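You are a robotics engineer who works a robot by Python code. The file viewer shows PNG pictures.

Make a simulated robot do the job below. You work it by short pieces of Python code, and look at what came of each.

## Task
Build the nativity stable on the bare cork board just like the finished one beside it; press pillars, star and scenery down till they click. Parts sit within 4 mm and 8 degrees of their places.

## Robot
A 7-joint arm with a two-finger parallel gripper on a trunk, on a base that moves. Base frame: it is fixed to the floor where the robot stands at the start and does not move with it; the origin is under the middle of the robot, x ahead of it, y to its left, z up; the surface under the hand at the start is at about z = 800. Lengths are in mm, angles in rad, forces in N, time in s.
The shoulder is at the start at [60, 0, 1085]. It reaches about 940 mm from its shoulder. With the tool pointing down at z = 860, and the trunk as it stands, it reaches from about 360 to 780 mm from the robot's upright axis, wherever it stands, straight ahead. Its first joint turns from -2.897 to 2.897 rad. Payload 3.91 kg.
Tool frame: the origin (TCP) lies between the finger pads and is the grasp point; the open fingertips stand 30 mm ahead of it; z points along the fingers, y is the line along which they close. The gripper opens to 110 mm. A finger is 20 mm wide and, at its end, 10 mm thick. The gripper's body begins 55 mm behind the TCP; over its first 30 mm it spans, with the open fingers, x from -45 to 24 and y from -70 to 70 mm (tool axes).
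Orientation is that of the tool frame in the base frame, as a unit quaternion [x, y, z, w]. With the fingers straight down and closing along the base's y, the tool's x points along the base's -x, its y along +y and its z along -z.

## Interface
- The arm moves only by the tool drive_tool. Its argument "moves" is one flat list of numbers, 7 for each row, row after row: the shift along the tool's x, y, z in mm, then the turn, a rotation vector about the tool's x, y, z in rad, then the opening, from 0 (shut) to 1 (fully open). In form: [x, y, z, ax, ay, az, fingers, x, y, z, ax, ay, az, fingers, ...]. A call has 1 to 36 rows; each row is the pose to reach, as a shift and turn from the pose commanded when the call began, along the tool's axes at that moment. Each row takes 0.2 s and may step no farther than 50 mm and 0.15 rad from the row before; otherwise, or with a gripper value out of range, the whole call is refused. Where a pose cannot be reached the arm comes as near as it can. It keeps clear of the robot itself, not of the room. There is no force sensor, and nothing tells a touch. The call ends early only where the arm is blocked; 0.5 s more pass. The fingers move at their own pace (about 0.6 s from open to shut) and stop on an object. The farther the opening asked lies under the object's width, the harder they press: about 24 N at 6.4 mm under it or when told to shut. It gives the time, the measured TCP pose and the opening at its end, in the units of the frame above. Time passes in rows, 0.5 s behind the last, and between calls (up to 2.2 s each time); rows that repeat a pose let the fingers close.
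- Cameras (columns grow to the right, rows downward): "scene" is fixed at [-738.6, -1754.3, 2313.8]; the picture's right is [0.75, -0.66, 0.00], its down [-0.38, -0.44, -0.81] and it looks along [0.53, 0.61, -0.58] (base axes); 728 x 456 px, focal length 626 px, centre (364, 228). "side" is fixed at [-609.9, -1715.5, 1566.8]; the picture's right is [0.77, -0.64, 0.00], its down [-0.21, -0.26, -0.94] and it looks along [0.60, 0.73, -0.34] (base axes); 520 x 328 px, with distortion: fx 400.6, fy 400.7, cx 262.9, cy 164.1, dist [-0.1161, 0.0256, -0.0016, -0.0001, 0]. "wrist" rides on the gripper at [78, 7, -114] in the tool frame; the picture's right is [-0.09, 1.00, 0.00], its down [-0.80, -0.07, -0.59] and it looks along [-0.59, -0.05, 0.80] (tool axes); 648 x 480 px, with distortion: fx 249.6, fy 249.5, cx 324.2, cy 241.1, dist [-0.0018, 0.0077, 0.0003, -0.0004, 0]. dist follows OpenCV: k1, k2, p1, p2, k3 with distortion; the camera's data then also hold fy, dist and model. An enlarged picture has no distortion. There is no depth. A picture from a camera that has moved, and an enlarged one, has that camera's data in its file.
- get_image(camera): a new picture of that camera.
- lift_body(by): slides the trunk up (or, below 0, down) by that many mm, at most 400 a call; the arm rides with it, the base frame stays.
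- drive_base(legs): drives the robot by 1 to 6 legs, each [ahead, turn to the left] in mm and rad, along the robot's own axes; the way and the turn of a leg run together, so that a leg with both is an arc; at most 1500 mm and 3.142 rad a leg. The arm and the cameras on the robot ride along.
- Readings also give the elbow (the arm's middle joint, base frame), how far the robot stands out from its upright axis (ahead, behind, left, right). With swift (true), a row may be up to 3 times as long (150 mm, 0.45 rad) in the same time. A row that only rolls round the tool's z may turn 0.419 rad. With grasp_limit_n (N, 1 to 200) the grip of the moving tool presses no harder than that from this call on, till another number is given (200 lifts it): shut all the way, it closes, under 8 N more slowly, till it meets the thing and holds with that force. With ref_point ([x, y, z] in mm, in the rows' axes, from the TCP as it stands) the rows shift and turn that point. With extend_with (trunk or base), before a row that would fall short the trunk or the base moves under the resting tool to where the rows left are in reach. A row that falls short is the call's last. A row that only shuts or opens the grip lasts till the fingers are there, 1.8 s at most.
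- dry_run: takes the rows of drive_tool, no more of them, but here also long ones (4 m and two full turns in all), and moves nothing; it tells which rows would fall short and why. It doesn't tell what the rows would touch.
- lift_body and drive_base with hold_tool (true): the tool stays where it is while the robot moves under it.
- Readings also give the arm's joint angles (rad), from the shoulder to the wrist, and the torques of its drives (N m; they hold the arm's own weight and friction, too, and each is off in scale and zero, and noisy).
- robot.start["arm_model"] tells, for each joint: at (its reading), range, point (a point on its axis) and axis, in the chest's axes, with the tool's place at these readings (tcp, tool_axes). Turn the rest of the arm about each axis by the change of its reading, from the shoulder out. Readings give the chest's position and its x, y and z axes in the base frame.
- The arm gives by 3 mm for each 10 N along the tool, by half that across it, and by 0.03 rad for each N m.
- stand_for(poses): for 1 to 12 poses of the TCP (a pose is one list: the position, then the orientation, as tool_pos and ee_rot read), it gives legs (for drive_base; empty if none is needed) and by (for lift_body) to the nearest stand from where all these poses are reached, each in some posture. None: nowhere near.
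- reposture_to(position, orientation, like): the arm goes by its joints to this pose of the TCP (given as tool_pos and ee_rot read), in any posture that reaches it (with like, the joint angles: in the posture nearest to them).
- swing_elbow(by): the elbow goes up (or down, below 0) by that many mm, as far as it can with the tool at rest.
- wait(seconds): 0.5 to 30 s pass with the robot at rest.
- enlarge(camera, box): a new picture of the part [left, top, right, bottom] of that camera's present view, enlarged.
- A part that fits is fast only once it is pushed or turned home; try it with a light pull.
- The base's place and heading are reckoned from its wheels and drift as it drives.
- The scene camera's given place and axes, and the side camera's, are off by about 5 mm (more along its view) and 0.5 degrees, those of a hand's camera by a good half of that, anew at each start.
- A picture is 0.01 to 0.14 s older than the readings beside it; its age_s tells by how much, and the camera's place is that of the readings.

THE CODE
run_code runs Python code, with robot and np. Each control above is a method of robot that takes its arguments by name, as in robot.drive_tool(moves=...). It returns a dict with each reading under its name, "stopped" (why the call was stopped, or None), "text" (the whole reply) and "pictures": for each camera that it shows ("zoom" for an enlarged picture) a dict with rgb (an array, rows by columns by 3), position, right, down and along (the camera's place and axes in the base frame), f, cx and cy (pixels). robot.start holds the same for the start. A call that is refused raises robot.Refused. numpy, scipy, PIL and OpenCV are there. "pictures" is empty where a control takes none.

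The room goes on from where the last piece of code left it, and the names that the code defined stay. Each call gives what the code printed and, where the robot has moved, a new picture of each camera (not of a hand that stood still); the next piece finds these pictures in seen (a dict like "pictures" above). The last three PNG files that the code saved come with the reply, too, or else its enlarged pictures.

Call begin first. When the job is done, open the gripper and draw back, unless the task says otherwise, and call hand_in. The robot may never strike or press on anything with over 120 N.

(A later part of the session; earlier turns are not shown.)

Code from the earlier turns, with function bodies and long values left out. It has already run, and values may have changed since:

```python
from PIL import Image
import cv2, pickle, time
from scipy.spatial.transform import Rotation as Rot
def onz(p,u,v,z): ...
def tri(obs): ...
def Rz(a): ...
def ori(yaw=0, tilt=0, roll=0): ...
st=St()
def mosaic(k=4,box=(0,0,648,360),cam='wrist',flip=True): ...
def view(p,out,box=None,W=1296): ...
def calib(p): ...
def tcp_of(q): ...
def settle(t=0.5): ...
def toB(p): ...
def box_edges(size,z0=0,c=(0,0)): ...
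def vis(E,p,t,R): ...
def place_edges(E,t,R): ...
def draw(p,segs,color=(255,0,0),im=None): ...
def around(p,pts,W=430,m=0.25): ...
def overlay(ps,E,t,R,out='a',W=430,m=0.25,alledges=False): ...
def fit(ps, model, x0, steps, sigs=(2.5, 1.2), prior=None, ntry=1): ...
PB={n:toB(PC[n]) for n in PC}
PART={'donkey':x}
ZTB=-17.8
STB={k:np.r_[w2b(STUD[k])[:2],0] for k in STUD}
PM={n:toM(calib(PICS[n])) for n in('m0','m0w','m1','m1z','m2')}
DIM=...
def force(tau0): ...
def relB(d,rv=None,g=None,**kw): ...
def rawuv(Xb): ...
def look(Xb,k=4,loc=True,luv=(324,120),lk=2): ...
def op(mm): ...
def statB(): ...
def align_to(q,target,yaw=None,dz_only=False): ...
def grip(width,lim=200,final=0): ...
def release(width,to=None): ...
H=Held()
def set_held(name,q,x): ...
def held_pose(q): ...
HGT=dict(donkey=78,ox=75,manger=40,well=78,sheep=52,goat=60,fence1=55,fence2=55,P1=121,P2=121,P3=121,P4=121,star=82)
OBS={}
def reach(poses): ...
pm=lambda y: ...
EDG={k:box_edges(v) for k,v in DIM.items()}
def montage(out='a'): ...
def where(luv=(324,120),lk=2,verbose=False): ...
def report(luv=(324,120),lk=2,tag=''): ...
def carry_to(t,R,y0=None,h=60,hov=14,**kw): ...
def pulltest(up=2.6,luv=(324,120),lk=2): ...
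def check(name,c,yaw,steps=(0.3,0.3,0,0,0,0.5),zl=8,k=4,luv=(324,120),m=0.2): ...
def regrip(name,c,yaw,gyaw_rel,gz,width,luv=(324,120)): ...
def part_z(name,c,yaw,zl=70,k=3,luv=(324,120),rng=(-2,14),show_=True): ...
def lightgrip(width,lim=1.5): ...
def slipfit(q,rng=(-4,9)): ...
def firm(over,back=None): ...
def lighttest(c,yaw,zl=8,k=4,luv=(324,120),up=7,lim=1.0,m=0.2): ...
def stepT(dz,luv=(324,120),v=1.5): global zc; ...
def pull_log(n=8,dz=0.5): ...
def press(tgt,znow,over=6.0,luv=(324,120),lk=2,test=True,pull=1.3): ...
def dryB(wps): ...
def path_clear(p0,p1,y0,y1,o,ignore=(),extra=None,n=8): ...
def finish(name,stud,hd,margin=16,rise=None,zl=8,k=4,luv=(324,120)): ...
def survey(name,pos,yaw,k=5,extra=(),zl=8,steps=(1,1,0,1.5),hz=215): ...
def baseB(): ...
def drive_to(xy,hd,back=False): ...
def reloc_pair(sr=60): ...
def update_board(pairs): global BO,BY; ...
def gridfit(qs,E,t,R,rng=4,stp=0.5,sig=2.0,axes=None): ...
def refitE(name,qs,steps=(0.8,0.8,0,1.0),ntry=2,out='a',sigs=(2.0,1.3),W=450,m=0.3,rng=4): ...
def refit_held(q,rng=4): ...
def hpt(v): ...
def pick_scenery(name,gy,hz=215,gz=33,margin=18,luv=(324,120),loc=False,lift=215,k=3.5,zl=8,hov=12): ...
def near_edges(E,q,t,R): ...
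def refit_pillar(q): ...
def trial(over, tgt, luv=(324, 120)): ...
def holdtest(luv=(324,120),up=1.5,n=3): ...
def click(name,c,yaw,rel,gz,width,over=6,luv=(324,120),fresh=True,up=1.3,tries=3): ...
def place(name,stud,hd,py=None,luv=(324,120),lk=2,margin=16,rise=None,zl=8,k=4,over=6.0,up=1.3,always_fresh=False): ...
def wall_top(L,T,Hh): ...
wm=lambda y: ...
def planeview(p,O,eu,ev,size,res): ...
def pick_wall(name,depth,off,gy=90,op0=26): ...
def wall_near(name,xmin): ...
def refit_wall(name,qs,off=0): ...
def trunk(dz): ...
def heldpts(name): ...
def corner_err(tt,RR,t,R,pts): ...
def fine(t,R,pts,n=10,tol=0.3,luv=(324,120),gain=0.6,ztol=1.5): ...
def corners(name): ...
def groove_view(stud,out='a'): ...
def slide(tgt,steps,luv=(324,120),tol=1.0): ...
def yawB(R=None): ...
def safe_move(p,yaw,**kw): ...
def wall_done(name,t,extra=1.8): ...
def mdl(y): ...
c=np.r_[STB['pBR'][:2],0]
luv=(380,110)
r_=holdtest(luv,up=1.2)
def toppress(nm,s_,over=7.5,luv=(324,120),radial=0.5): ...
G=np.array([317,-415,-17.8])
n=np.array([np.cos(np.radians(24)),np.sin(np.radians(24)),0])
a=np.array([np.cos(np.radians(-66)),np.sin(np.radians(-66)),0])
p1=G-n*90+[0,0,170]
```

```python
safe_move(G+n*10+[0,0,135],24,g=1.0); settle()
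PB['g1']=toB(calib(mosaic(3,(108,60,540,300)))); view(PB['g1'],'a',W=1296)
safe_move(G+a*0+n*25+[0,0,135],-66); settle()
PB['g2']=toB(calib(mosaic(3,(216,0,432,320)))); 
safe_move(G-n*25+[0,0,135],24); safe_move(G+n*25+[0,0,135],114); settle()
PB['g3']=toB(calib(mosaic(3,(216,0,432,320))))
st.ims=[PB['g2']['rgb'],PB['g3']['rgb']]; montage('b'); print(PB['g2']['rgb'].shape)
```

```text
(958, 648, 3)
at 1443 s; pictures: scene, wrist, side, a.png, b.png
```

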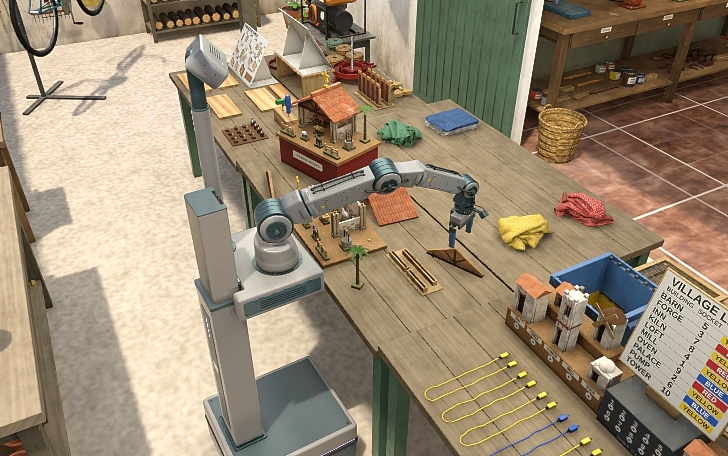

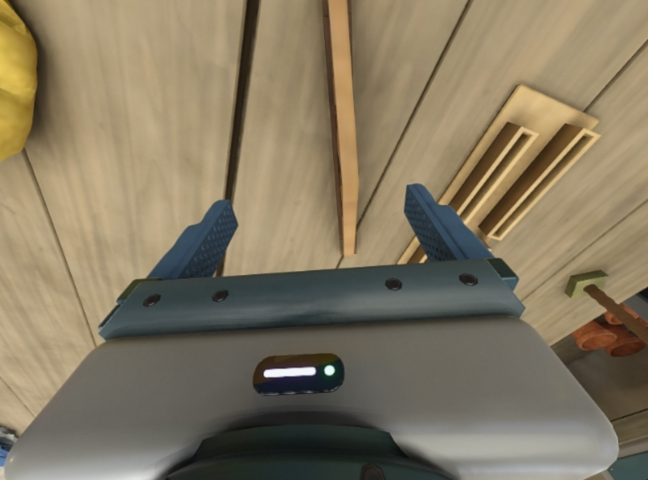

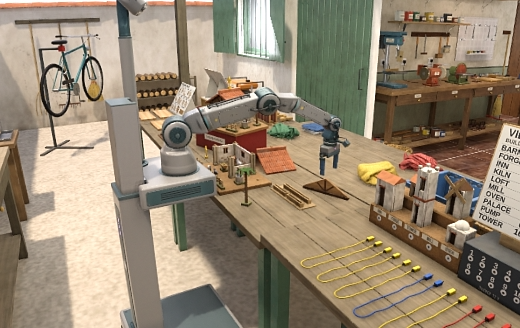

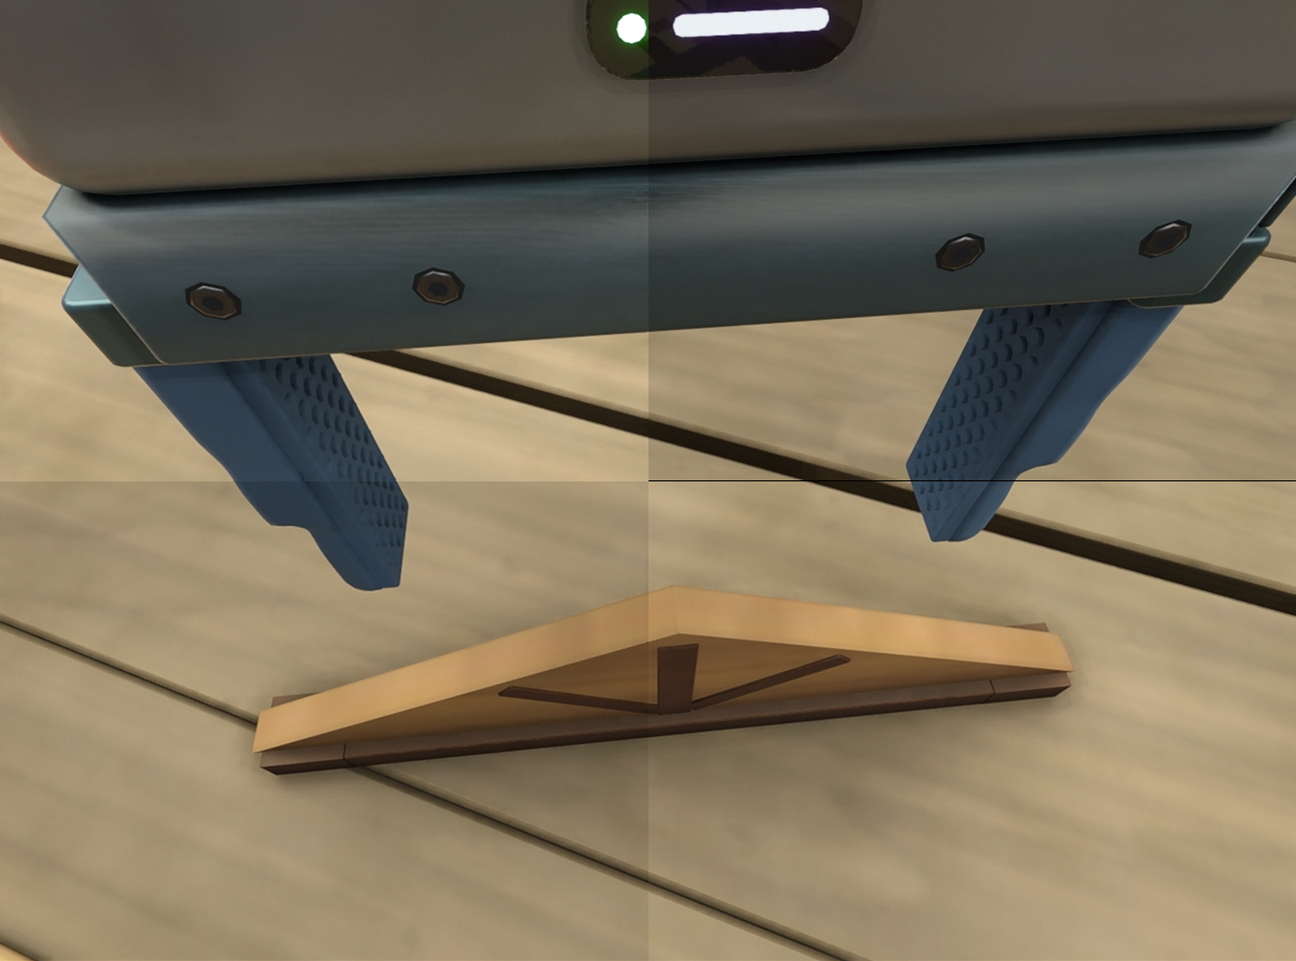

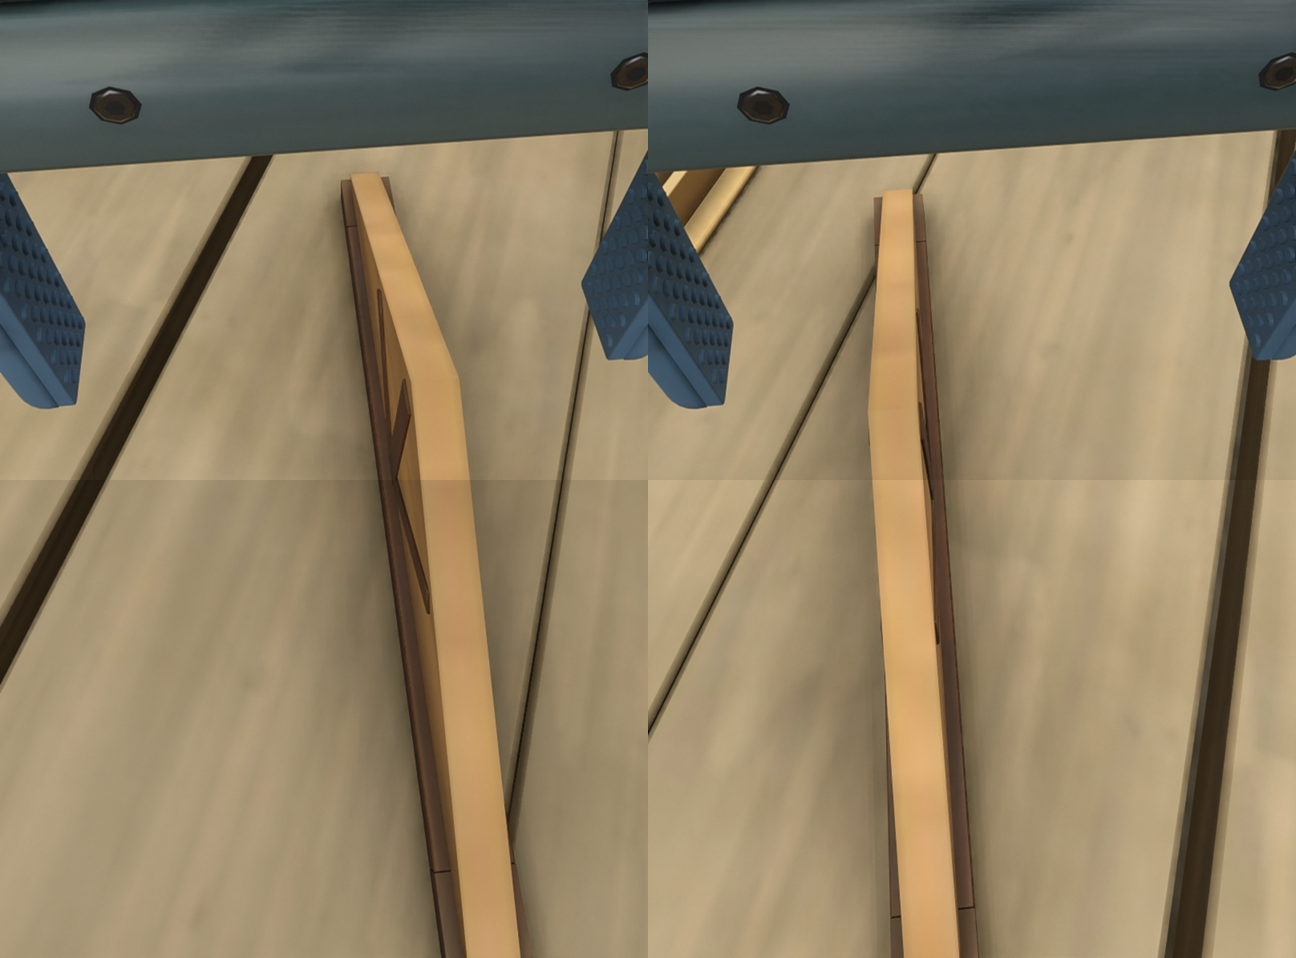

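```python
g0,g1,g2,g3=[PB[k] for k in('g0','g1','g2','g3')]
print('apex near',tri([(g1,680,634),(g2,459,377),(g3,868-648,412)])); print('apex far',tri([(g1,673,586),(g2,411,378),(g3,918-648,409)]))
print('L panel near',tri([(g1,252,752),(g3,883-648,191)]),'far',tri([(g1,259,710),(g3,912-648,189)]))
print('L beam near',tri([(g1,260,767),(g3,874-648,198)]),'far',tri([(g1,273,697),(g3,922-648,195)]))
print('R panel near',tri([(g1,1072,671),(g2,379,173)]),'far',tri([(g1,1060,634),(g2,350,174)]))
print('R beam near',tri([(g1,1070,685),(g2,389,177)]),'far',tri([(g1,1046,623),(g2,341,181)]))
print(onz(g1,275,775,ZTB),onz(g1,1056,697,ZTB))
```

```text
apex near (array([ 314.586, -418.668,   58.23 ]), [[1.0, -2.6], [-1.3, 2.0], [-3.7, 0.6]])
apex far (array([ 325.728, -413.968,   58.407]), [[3.4, -3.3], [-1.2, 3.7], [-4.2, -0.2]])
L panel near (array([ 262.415, -301.947,  -10.374]), [[-0.4, -0.5], [-0.3, 0.4]]) far (array([ 273.353, -296.352,  -11.021]), [[0.1, 0.1], [0.1, -0.1]])
L beam near (array([ 259.773, -305.957,  -11.586]), [[-0.8, -0.9], [-0.5, 0.7]]) far (array([ 278.221, -297.558,  -11.846]), [[-0.1, -0.1], [-0.1, 0.1]])
R panel near (array([ 365.212, -531.998,   -6.784]), [[0.5, -0.5], [0.3, 0.4]]) far (array([ 376.887, -528.663,   -8.012]), [[0.3, -0.2], [0.1, 0.2]])
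R beam near (array([ 360.744, -531.681,   -7.294]), [[0.5, -0.5], [0.3, 0.4]]) far (array([ 379.544, -524.521,   -8.769]), [[-0.0, 0.0], [-0.0, -0.0]])
[ 259.393 -308.792  -17.8  ] [ 359.916 -531.744  -17.8  ]
at 1443 s; pictures: none, as the robot has not moved
```

```python
def gable_edges(L=244,Wb=20,Hb=12,T=12,Lp=247,He=12,Ha=77):
    E=list(box_edges((L,Wb,Hb)))
    sl=np.arctan2(Ha-He,Lp/2)
    for s in(1,-1):
        nt=[s*np.sin(sl),0,np.cos(sl)]
        for b in(1,-1):
            E.append(np.array([[0,b*T/2,Ha],[s*Lp/2,b*T/2,He],nt,[0,b,0]]))
        E.append(np.array([[s*Lp/2,T/2,He],[s*Lp/2,-T/2,He],nt,[s,0,0]]))
    return np.array(E,float)
def gm(x): return gable_edges(*x[4:]),np.array(x[:3]),Rz(x[3])
x0=[319.5,-416,ZTB,-66,245,20,10,12,249,10,77]
st.ims=[]
overlay([g1,g2,g3],*gm(x0),out='a',W=640,m=0.05)
pv=planeview(PM['m0'],[-25,50,150],[0,-1,0],[0,0,-1],(320,130),0.2); 
for y in range(-150,151,25): cv2.line(pv,(int(800+y*5),0),(int(800+y*5),12),(255,255,0),1)
for z in range(90,215,10): cv2.line(pv,(0,int(325-(z-150)*5)),(1600,int(325-(z-150)*5)),(0,255,255) if z!=110 else (255,0,0),1)
Image.fromarray(pv).save('b.png')
```

```text
at 1443 s; pictures: a.png, b.png
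```

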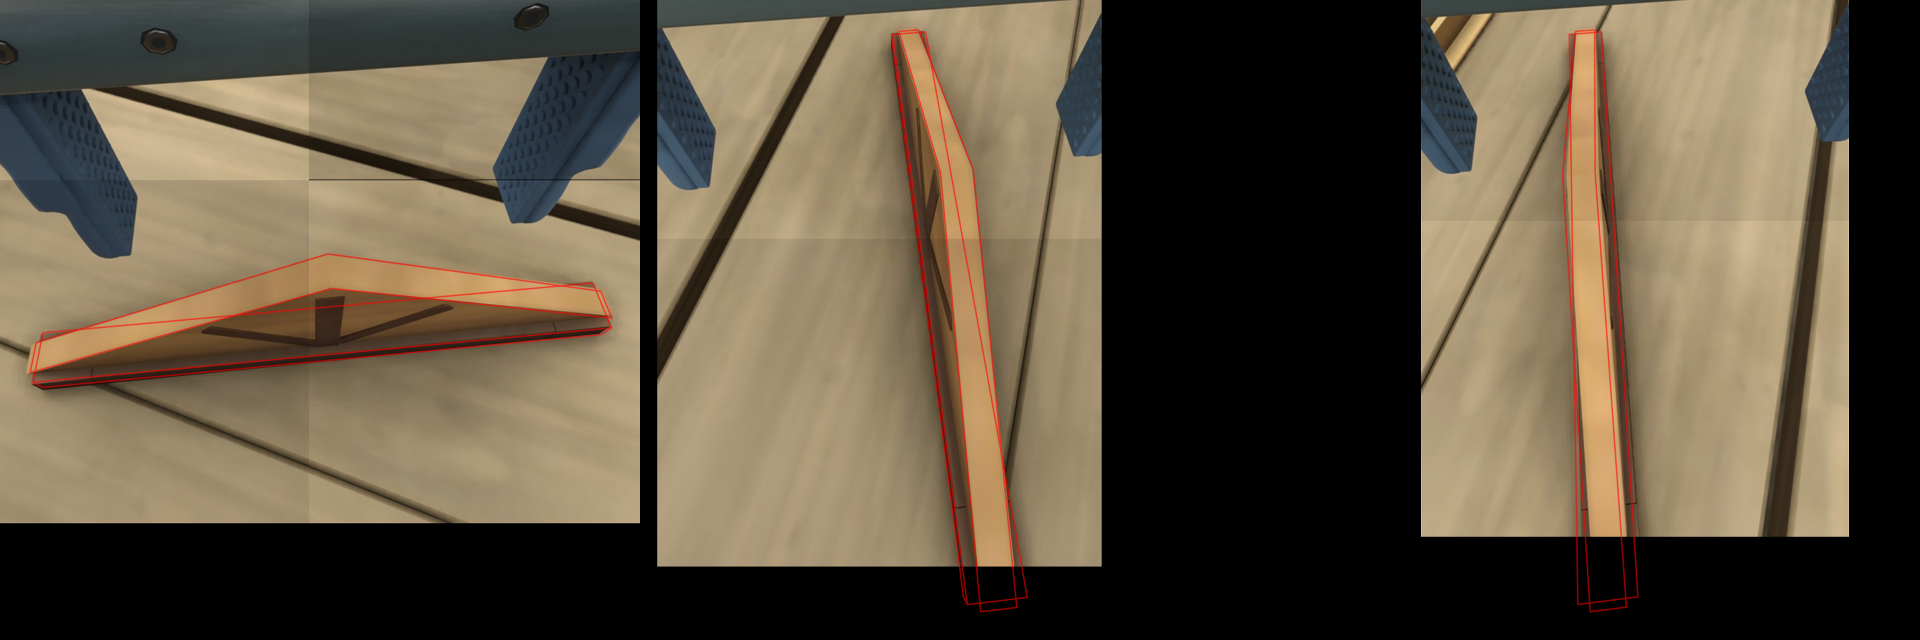

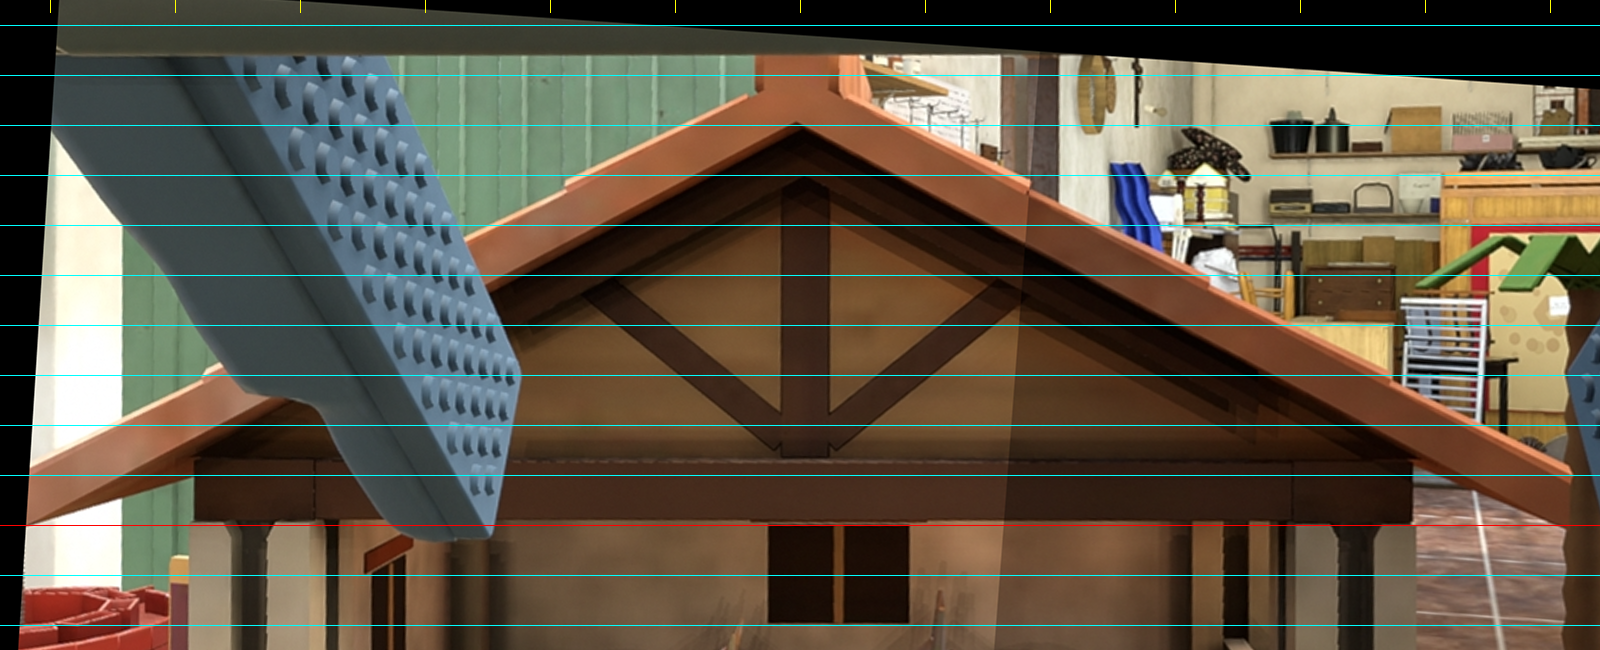

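```python
def gable_E(Ha=78,He=12,Lp=248):
    E=[]; sl=np.arctan2(Ha-He,Lp/2)
    for s in(1,-1):
        nt=[s*np.sin(sl),0,np.cos(sl)]
        for b in(1,-1):
            for u0,u1 in((0.1,0.4),(0.4,0.7),(0.7,1.0)):
                f=lambda u:[s*u*Lp/2,b*6,Ha+(He-Ha)*u]
                E.append([f(u0),f(u1),nt,[0,b,0]])
            E.append([[s*122,b*10,12],[s*98,b*10,12],[0,0,1],[0,b,0]])
            E.append([[s*98,b*10,12],[s*70,b*10,12],[0,b,0],[0,b,0]])
            E.append([[s*122,b*10,12],[s*122,b*6,12],[0,0,1],[s,0,0]])
        E.append([[s*Lp/2,6,He],[s*Lp/2,-6,He],nt,[s,0,0]])
    return np.array(E,float)
GE=gable_E(); SEAM=np.array([[[s*98,b*10,12],[s*98,b*6,12],[0,0,1],[0,0,1]] for s in(1,-1) for b in(1,-1)],float)
gm2=lambda x:(GE,np.array(x[:3]),Rz(x[3]))
ims=[]
for g_ in(g1,g2,g3):
    x,s_=fit([g_],gm2,[319.5,-416,ZTB-1.5,114],[0.7,0.7,0.7,0.2],sigs=(2.5,1.3),ntry=3); print(x.round(2),round(s_,1)); ims.append(overlay([g_],np.vstack([GE,SEAM]),x[:3],Rz(x[3]),out=None,W=640,m=0.03))
x,s_=fit([g1,g2,g3],gm2,[319.5,-416,ZTB-1.5,114],[0.7,0.7,0.7,0.2],sigs=(2.5,1.5),ntry=3); print('joint',x.round(2))
Image.fromarray(np.hstack(ims)).save('a.png'); PART['gableR']=x.copy()
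```

```text
[ 318.63 -415.68  -17.    114.34] 23.9
[ 320.08 -416.45  -18.59  114.31] 23.2
[ 320.47 -415.13  -18.88  114.25] 21.5
joint [ 319.56 -414.48  -20.5   114.47]
at 1443 s; pictures: a.png
```

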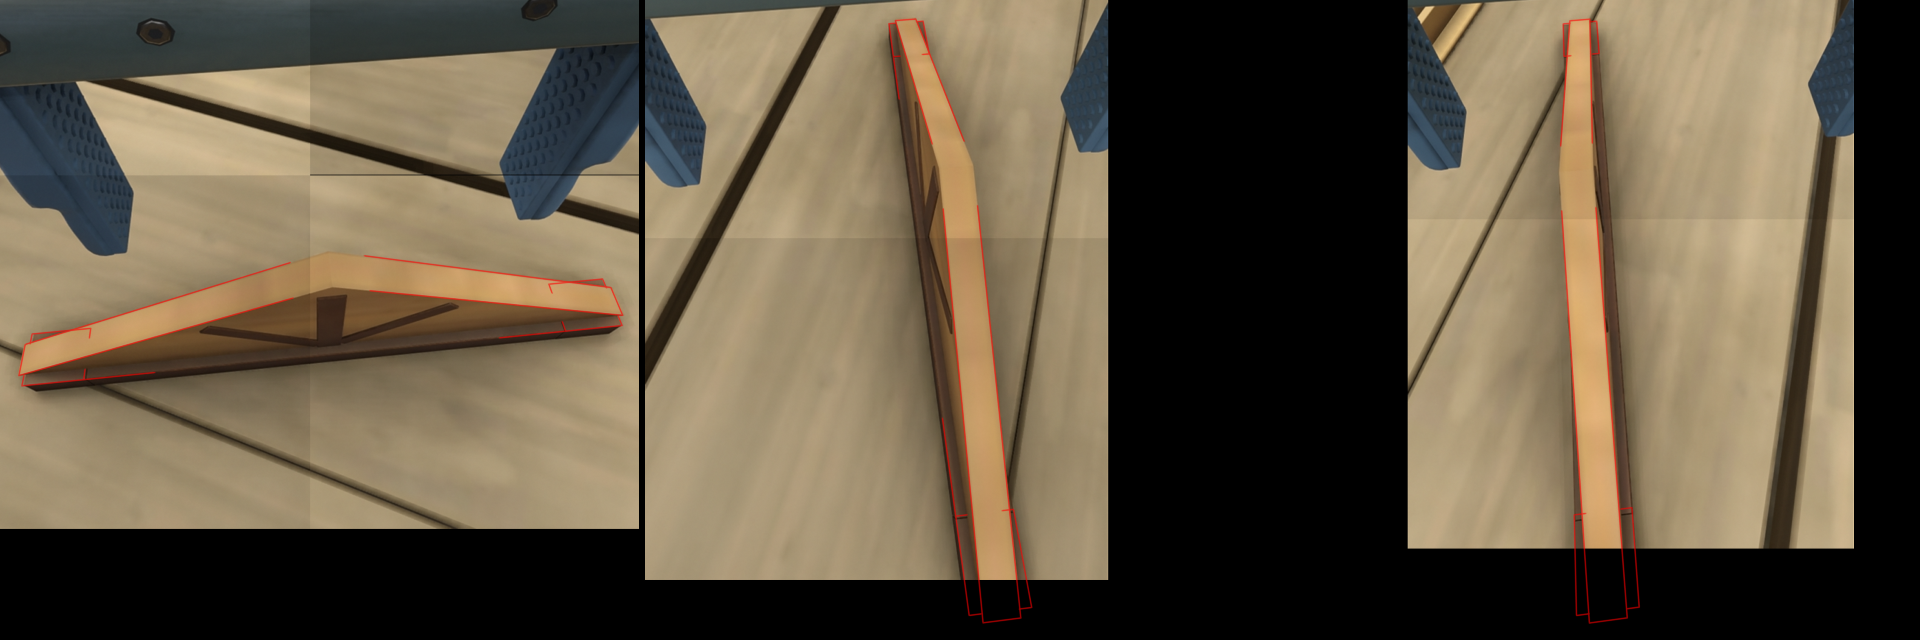

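```python
GE2=np.vstack([GE,SEAM,SEAM,SEAM]); EDG['gableR']=EDG['gableL']=GE2
DIM['gableR']=DIM['gableL']=(248,20,12); HGT['gableR']=HGT['gableL']=78
x=np.array([320.7,-415.8,ZTB-0.5,114.3]); 
gt=lambda x,z:np.array([x[0],x[1],x[2]+z])+Rz(x[3])@[-6,0,0]
safe_move(gt(x,125),114.3,g=op(34),ignore=('gableR',),v=15); settle(); statB()
def gview(k=3): 
    return toB(calib(mosaic(k,(216,0,432,320))))
q=gview()
x1,s_=fit([q],lambda y:(GE2,np.array(y[:3]),Rz(y[3])),x,[0.7,0.7,0.7,0.2],sigs=(2.5,1.3),ntry=3); print(x1.round(2),s_)
def gover(q,t,R,E=None):
    E=GE2 if E is None else E
    sg=place_edges(E,t,R); im=cv2.addWeighted(draw(q,sg[vis(E,q,t,R)]),0.55,q['rgb'],0.45,0); return im[100:,100:560]
st.ims=[gover(q,x1[:3],Rz(x1[3])),q['rgb'][100:,100:560]]; montage()
print(align_to(q,gt(x1,54),x1[3]))
```

```text
TCP_b [ 322.3 -420.9  105.7] cmd [ 323.2 -421.3  106.7] rot err [0.14 0.18 0.19] open 34.3 q [ 0.29  1.18  0.23  0.96 -0.24  1.04 -2.03]
[ 319.07 -416.03  -17.92  114.35] 27.904697302898363
(array([ -2.002,   0.234, -70.526]), np.float64(-0.1316554244949657))
at 1444 s; pictures: scene, wrist, side, a.png
```

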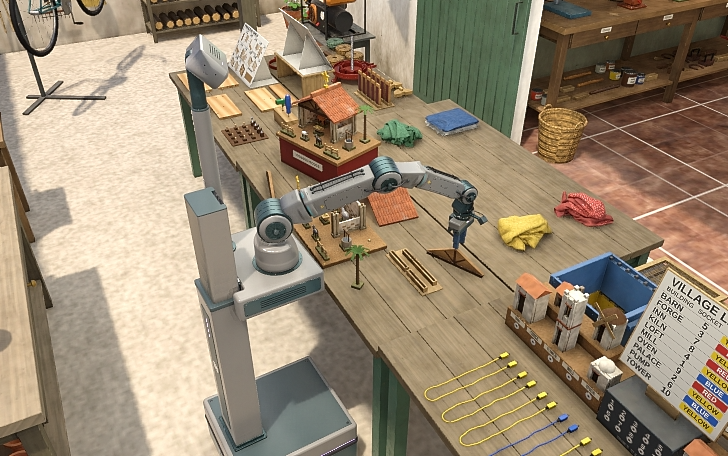

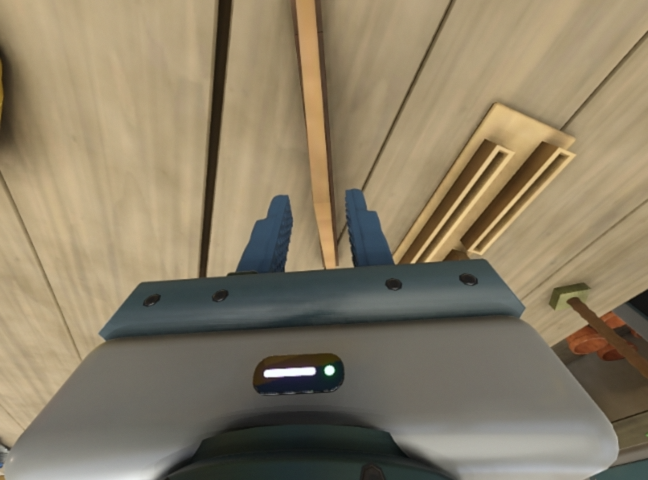

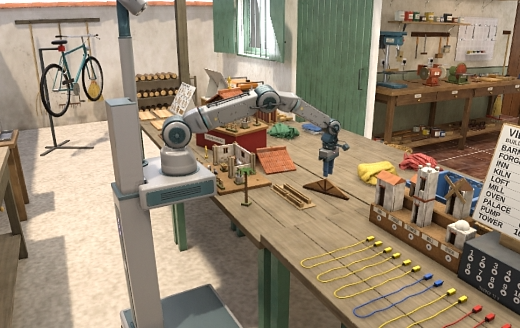

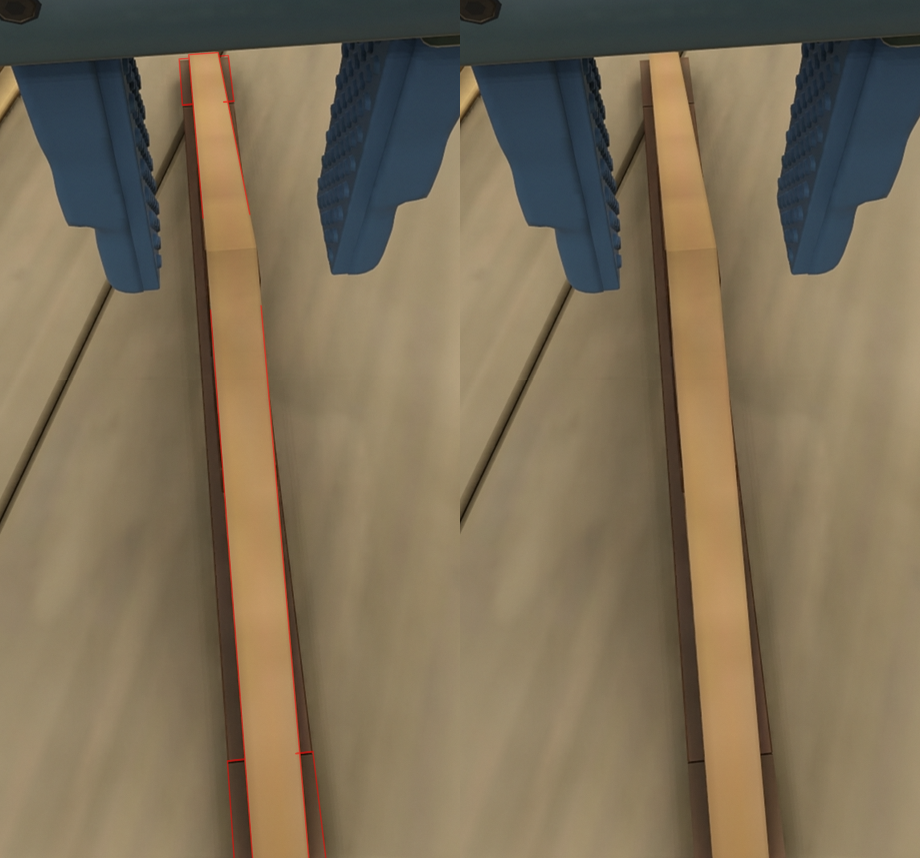

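```python
APEX=np.array([[[0,6,78],[0,-6,78],[0,0,1],[0,0,1]]],float)
GEN=np.vstack([GE[(GE[:,0,0]<0)&(GE[:,1,0]>-112)],np.array([[[-98,b*10,12],[-104,b*10,12],[0,0,1],[0,b,0]] for b in(1,-1)],float),*[SEAM[SEAM[:,0,0]<0]]*4,APEX,APEX])
x=x1.copy(); d,dy=align_to(q,gt(x,54),x[3])
relB([d[0],d[1],0],[0,0,dy],v=5); relB([0,0,-40],v=14); relB([0,0,d[2]+42],v=8); settle()
q=gview(); x2,s_=fit([q],lambda y:(GEN,np.array(y[:3]),Rz(y[3])),x,[0.5,0.5,0,0.2],sigs=(3,1.5),ntry=3); print(x2.round(2),s_)
d,dy=align_to(q,gt(x2,54),x2[3]); print(d,dy, np.degrees(Rot.from_matrix(tcp_of(q)[1]@ori(x2[3]).T).as_rotvec()))
st.ims=[gover(q,x2[:3],Rz(x2[3]),GEN),q['rgb'][100:,100:560]]; montage()
```

```text
[ 319.62 -415.5   -17.92  114.39] 10.741205459113633
[ 0.324 -0.354 -2.245] -0.019859963842662864 [0.257 0.229 0.02 ]
at 1447 s; pictures: scene, wrist, side, a.png
```

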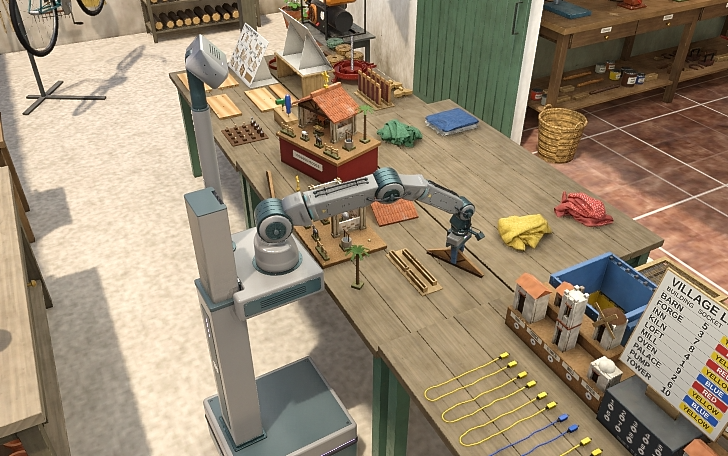

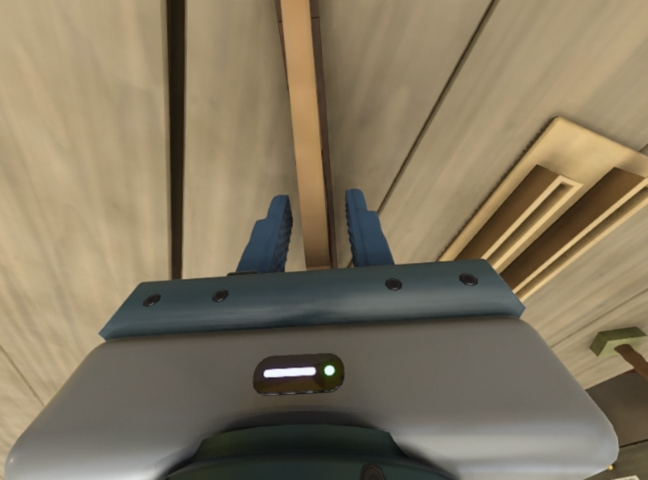

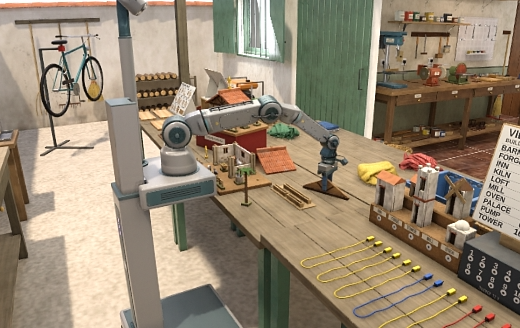

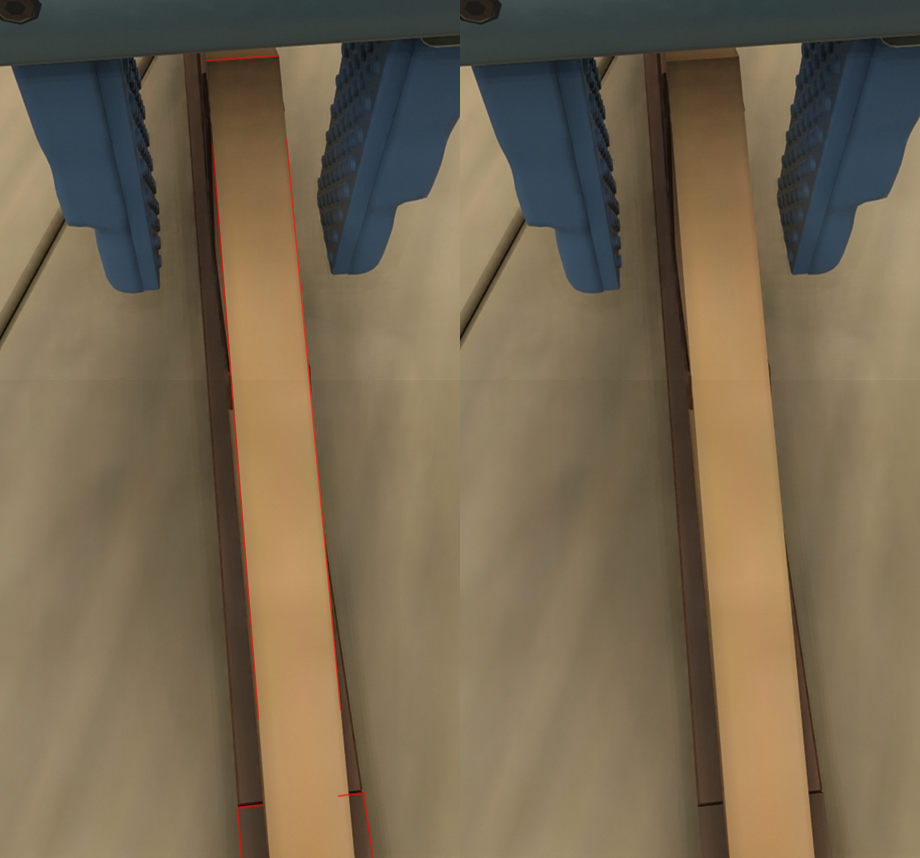

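```python
relB([d[0]*.8,d[1]*.8,-1],v=3); grip(13); settle()
q=gview(); qa=q
def gfit(q,x,stp=(0.4,0.4,0.4,0.15)):
    x2,s_=fit([q],lambda y:(GEN,np.array(y[:3]),Rz(y[3])),x,stp,sigs=(2.5,1.3),ntry=4); print('fit',x2.round(2),round(s_,1)); return x2
x3=gfit(q,x2); set_held('gableR',q,x3); H.E=GEN; H.w=12; print(np.degrees(Rot.from_matrix(H.R@ (ori(0).T).T).as_rotvec()))
st.ims=[gover(q,x3[:3],Rz(x3[3]),GEN)]
tau0=st.tau.copy(); relB([0,0,6],v=2); relB([0,0,24],v=8); settle(); print('F',force(tau0))
q=gview(); st.ims.append(gover(q,*held_pose(q),GEN)); st.ims.append(q['rgb'][100:,100:560]); montage(); del OBS['gableR']
```

```text
grip: opening 11.5
fit [ 320.61 -415.54  -18.66  114.25] 11.5
in tool [-5.34 -0.32 56.11]
[0.169 0.248 0.133]
F [-0.54  -0.143 -0.348]
at 1459 s; pictures: scene, wrist, side, a.png
```

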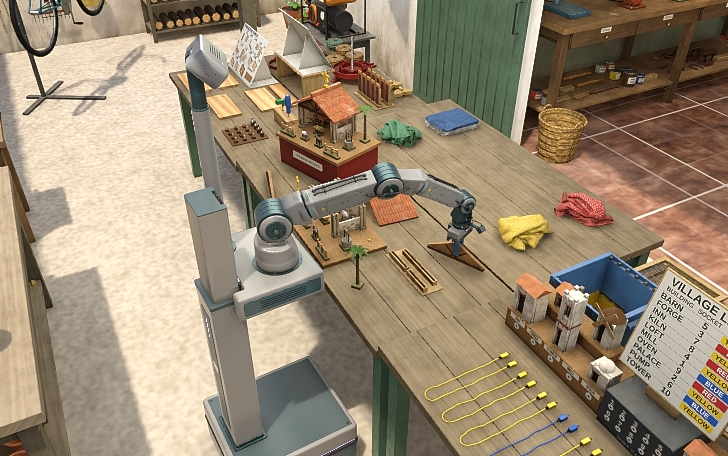

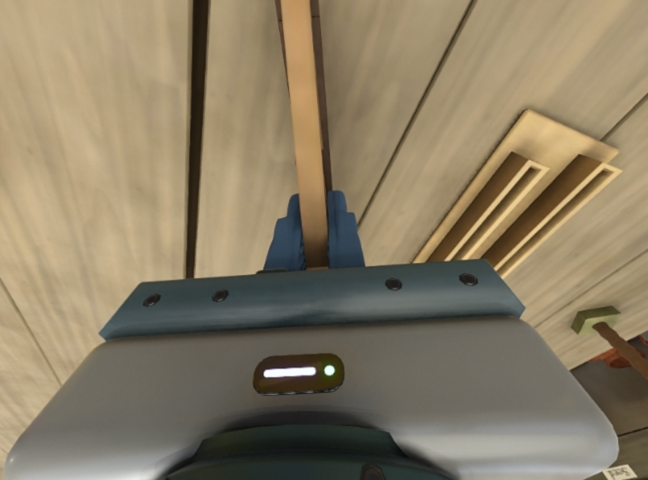

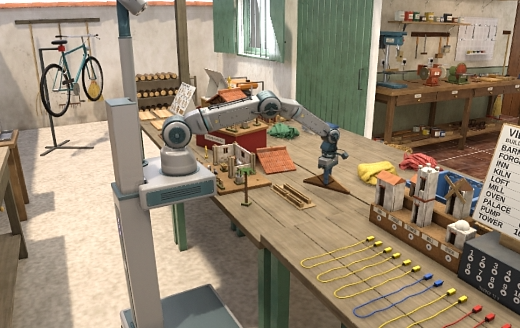

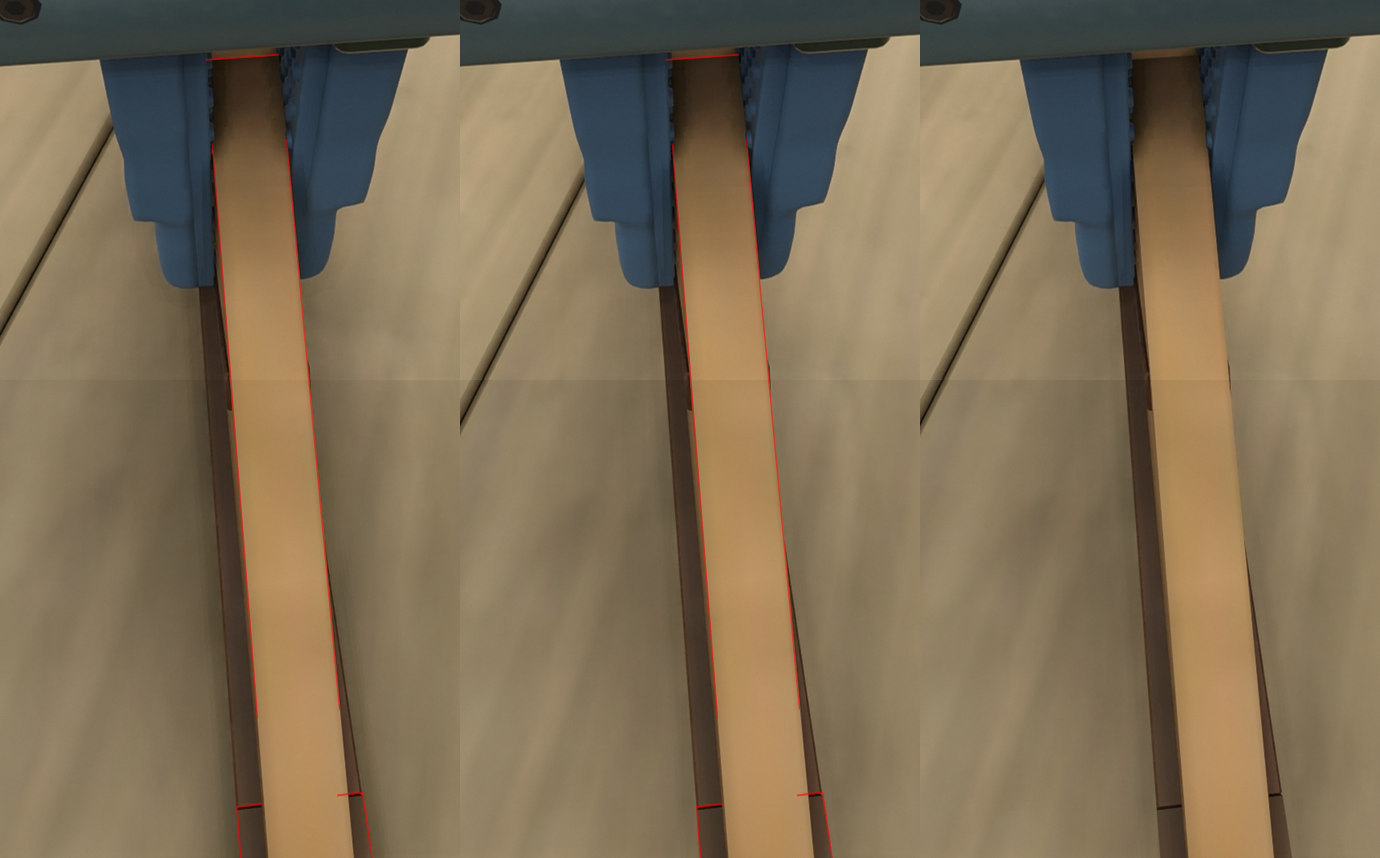

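```python
def refit_gable(q):
    tp,tR=tcp_of(q); R0_=ori(0).T; rv=np.degrees(Rot.from_matrix(H.R@ori(0)).as_rotvec())
    def mdl_(y):
        HR=Rot.from_rotvec(np.radians([0,rv[1],y[3]])).as_matrix()@R0_; return GEN,tp+tR@np.array(y[:3]),tR@HR
    y,s_=fit([q],mdl_,[*H.t,0],[0.3,0.3,0.3,0.1],sigs=(2.0,1.2),ntry=4); print('held fit',y.round(2),round(s_,1))
    H.t=y[:3].copy(); H.R=Rot.from_rotvec(np.radians([0,rv[1],y[3]])).as_matrix()@R0_
refit_gable(q)
relB([0,0,180],v=25); st.yaw=yawB(); statB()
GT={'back':np.array([(STB['pBL'][0]+STB['pBR'][0])/2,(STB['pBL'][1]+STB['pBR'][1])/2,110]),'front':np.array([(STB['pFL'][0]+STB['pFR'][0])/2,(STB['pFL'][1]+STB['pFR'][1])/2,110])}; print(GT)
safe_move([200,-150,250],90,held=True,v=25)
safe_move([65,35,225],90,held=True,v=20); settle()
q=toB(calib(mosaic(2,(0,0,648,300)))); view(q,'a',W=1296)
l=where((400,110),verbose=True)
```

```text
held fit [-5.35 -0.08 56.1   0.03] 11.5
TCP_b [ 322.1 -420.4  246.1] cmd [ 321.4 -421.3  247.2] rot err [ 0.23  0.1  -0.  ] open 11.5 q [ 0.29  0.99  0.23  0.91 -0.2   1.26 -2.05]
{'back': array([104.826,  50.077, 110.   ]), 'front': array([-15.014,  50.07 , 110.   ])}
loc n 186 res mm 0.05 d [-0.49  0.4  -0.28] [0.04 0.05 0.01]
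at 1467 s; pictures: scene, wrist, side, a.png
```

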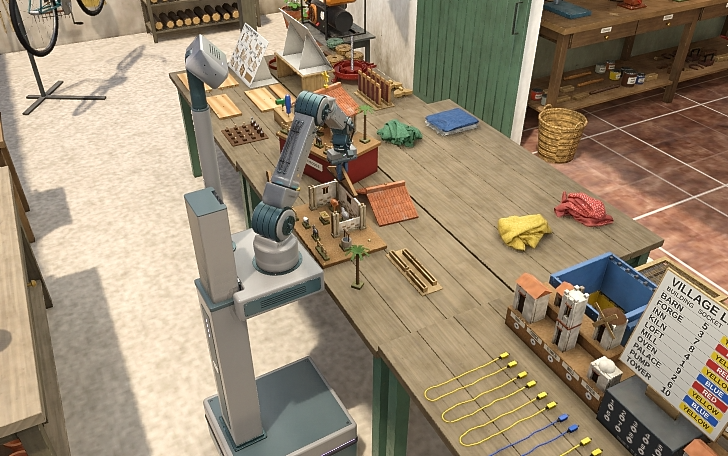

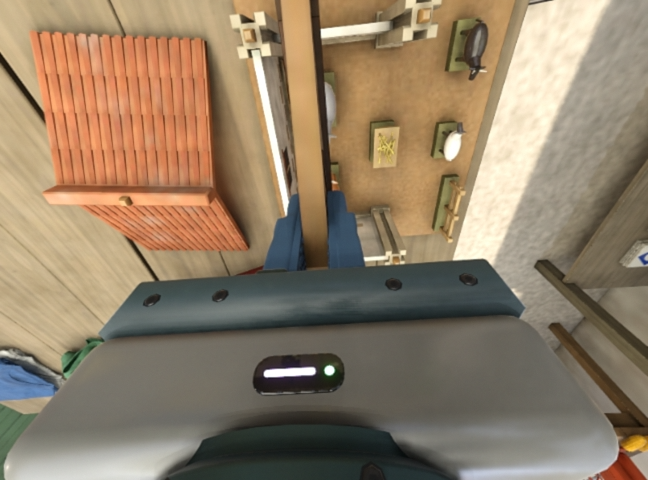

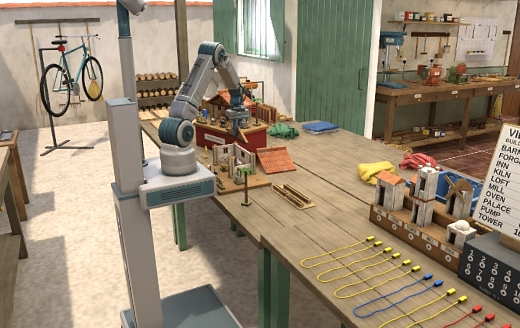

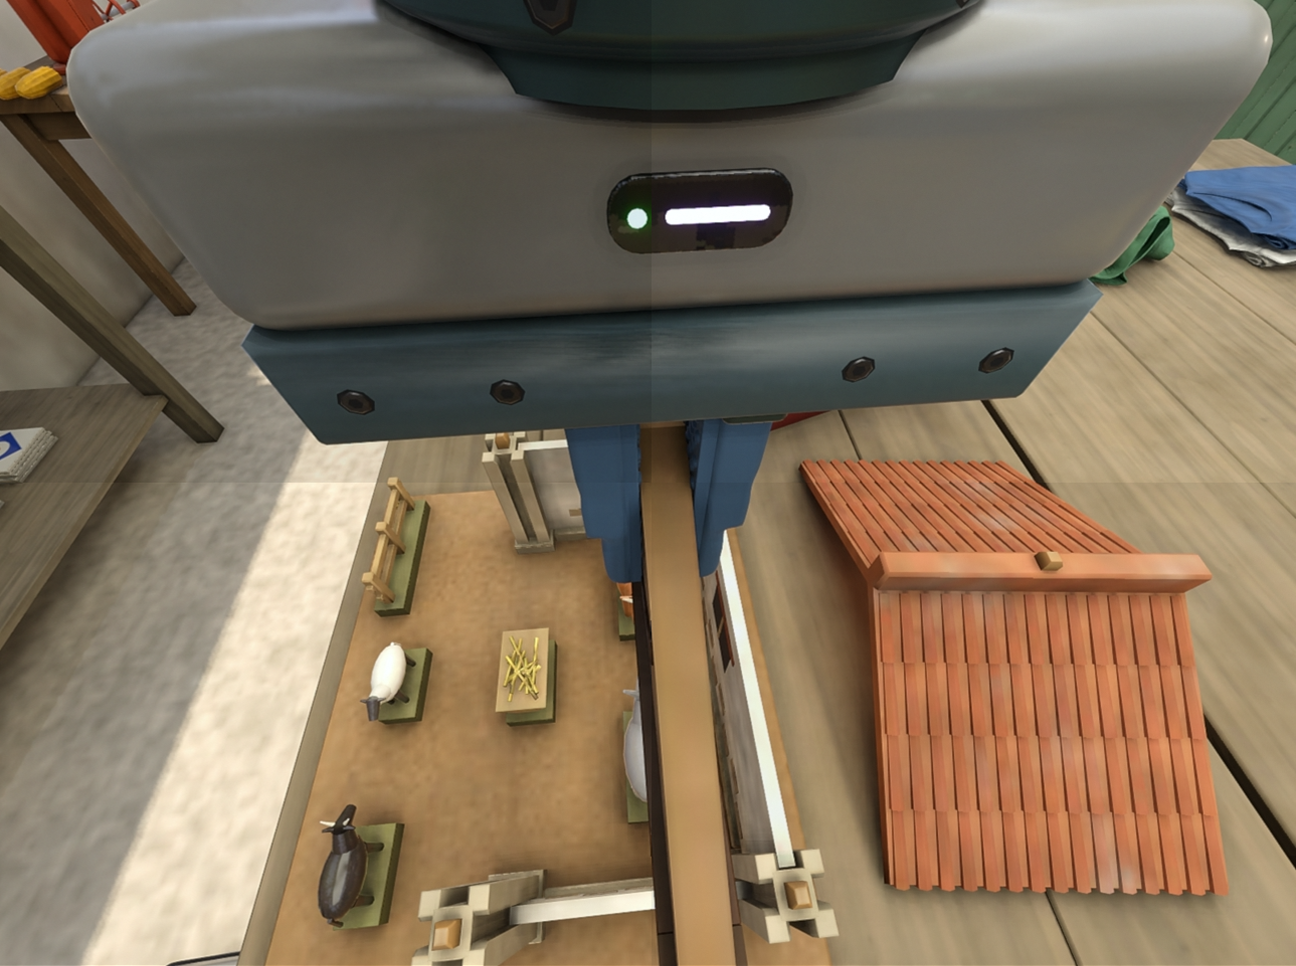

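```python
PEG=np.vstack([box_edges((4.3,4.3,0.01),z0=120)[[2,3,8,9]] ,]) if False else None
def peg_edges():
    E=[]
    for s_,z in((4.3,120),(7,116.5)):
        for a in(1,-1):
            E.append([[a*s_/2,-s_/2,z],[a*s_/2,s_/2,z],[0,0,1],[a,0,0]]); E.append([[-s_/2,a*s_/2,z],[s_/2,a*s_/2,z],[0,0,1],[0,a,0]])
    for a in(1,-1):
        for b in(1,-1):
            E.append([[a*12,b*4.5,110],[a*12,b*12,110],[0,0,1],[a,0,0]]); E.append([[a*4.5,b*12,110],[a*12,b*12,110],[0,0,1],[0,b,0]])
    return np.array(E,float)
PEG=peg_edges()
def pegcheck(stud,luv):
    c=STB[stud].copy(); q=look(c+[0,0,115],k=5,luv=luv)
    y,s_=fit([q],lambda y:(PEG,np.array(y[:3]),Rz(y[3])),[*c,0],[0.3,0.3,0,0.5],sigs=(2.0,1.3),ntry=2); print(stud,'peg off',(y-[*c,0]).round(2))
    st.ims.append(overlay([q],PEG,c,np.eye(3),out=None,W=400,m=0.15)); return y
st.ims=[]
pegcheck('pBR',(400,110)); pegcheck('pFR',(400,110))
safe_move([55,35,290],90,held=True,v=20); safe_move([45,130,290],90,held=True,v=20); settle()
print(rawuv(STB['pBL']+[0,0,115]),rawuv(STB['pFL']+[0,0,115]))
pegcheck('pBL',(380,70)); pegcheck('pFL',(380,70)); montage()
```

```text
loc n 186 res mm 0.05 d [-0.45  0.38 -0.32] [0.04 0.06 0.01]
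pBR peg off [ 0.11  0.08  0.   -0.21]
loc n 188 res mm 0.05 d [-0.5   0.38 -0.27] [0.04 0.05 0.01]
pFR peg off [0.19 0.04 0.   0.32]
[273.393 173.266] [373.233 164.924]
loc n 112 res mm 0.05 d [-0.36  0.2  -0.37] [ 0.    0.04 -0.1 ]
pBL peg off [-0.15  0.14  0.    0.31]
loc n 111 res mm 0.04 d [-0.43  0.25 -0.33] [-0.    0.03 -0.09]
pFL peg off [-0.1  -0.02  0.    0.03]
at 1470 s; pictures: scene, wrist, side, a.png
```

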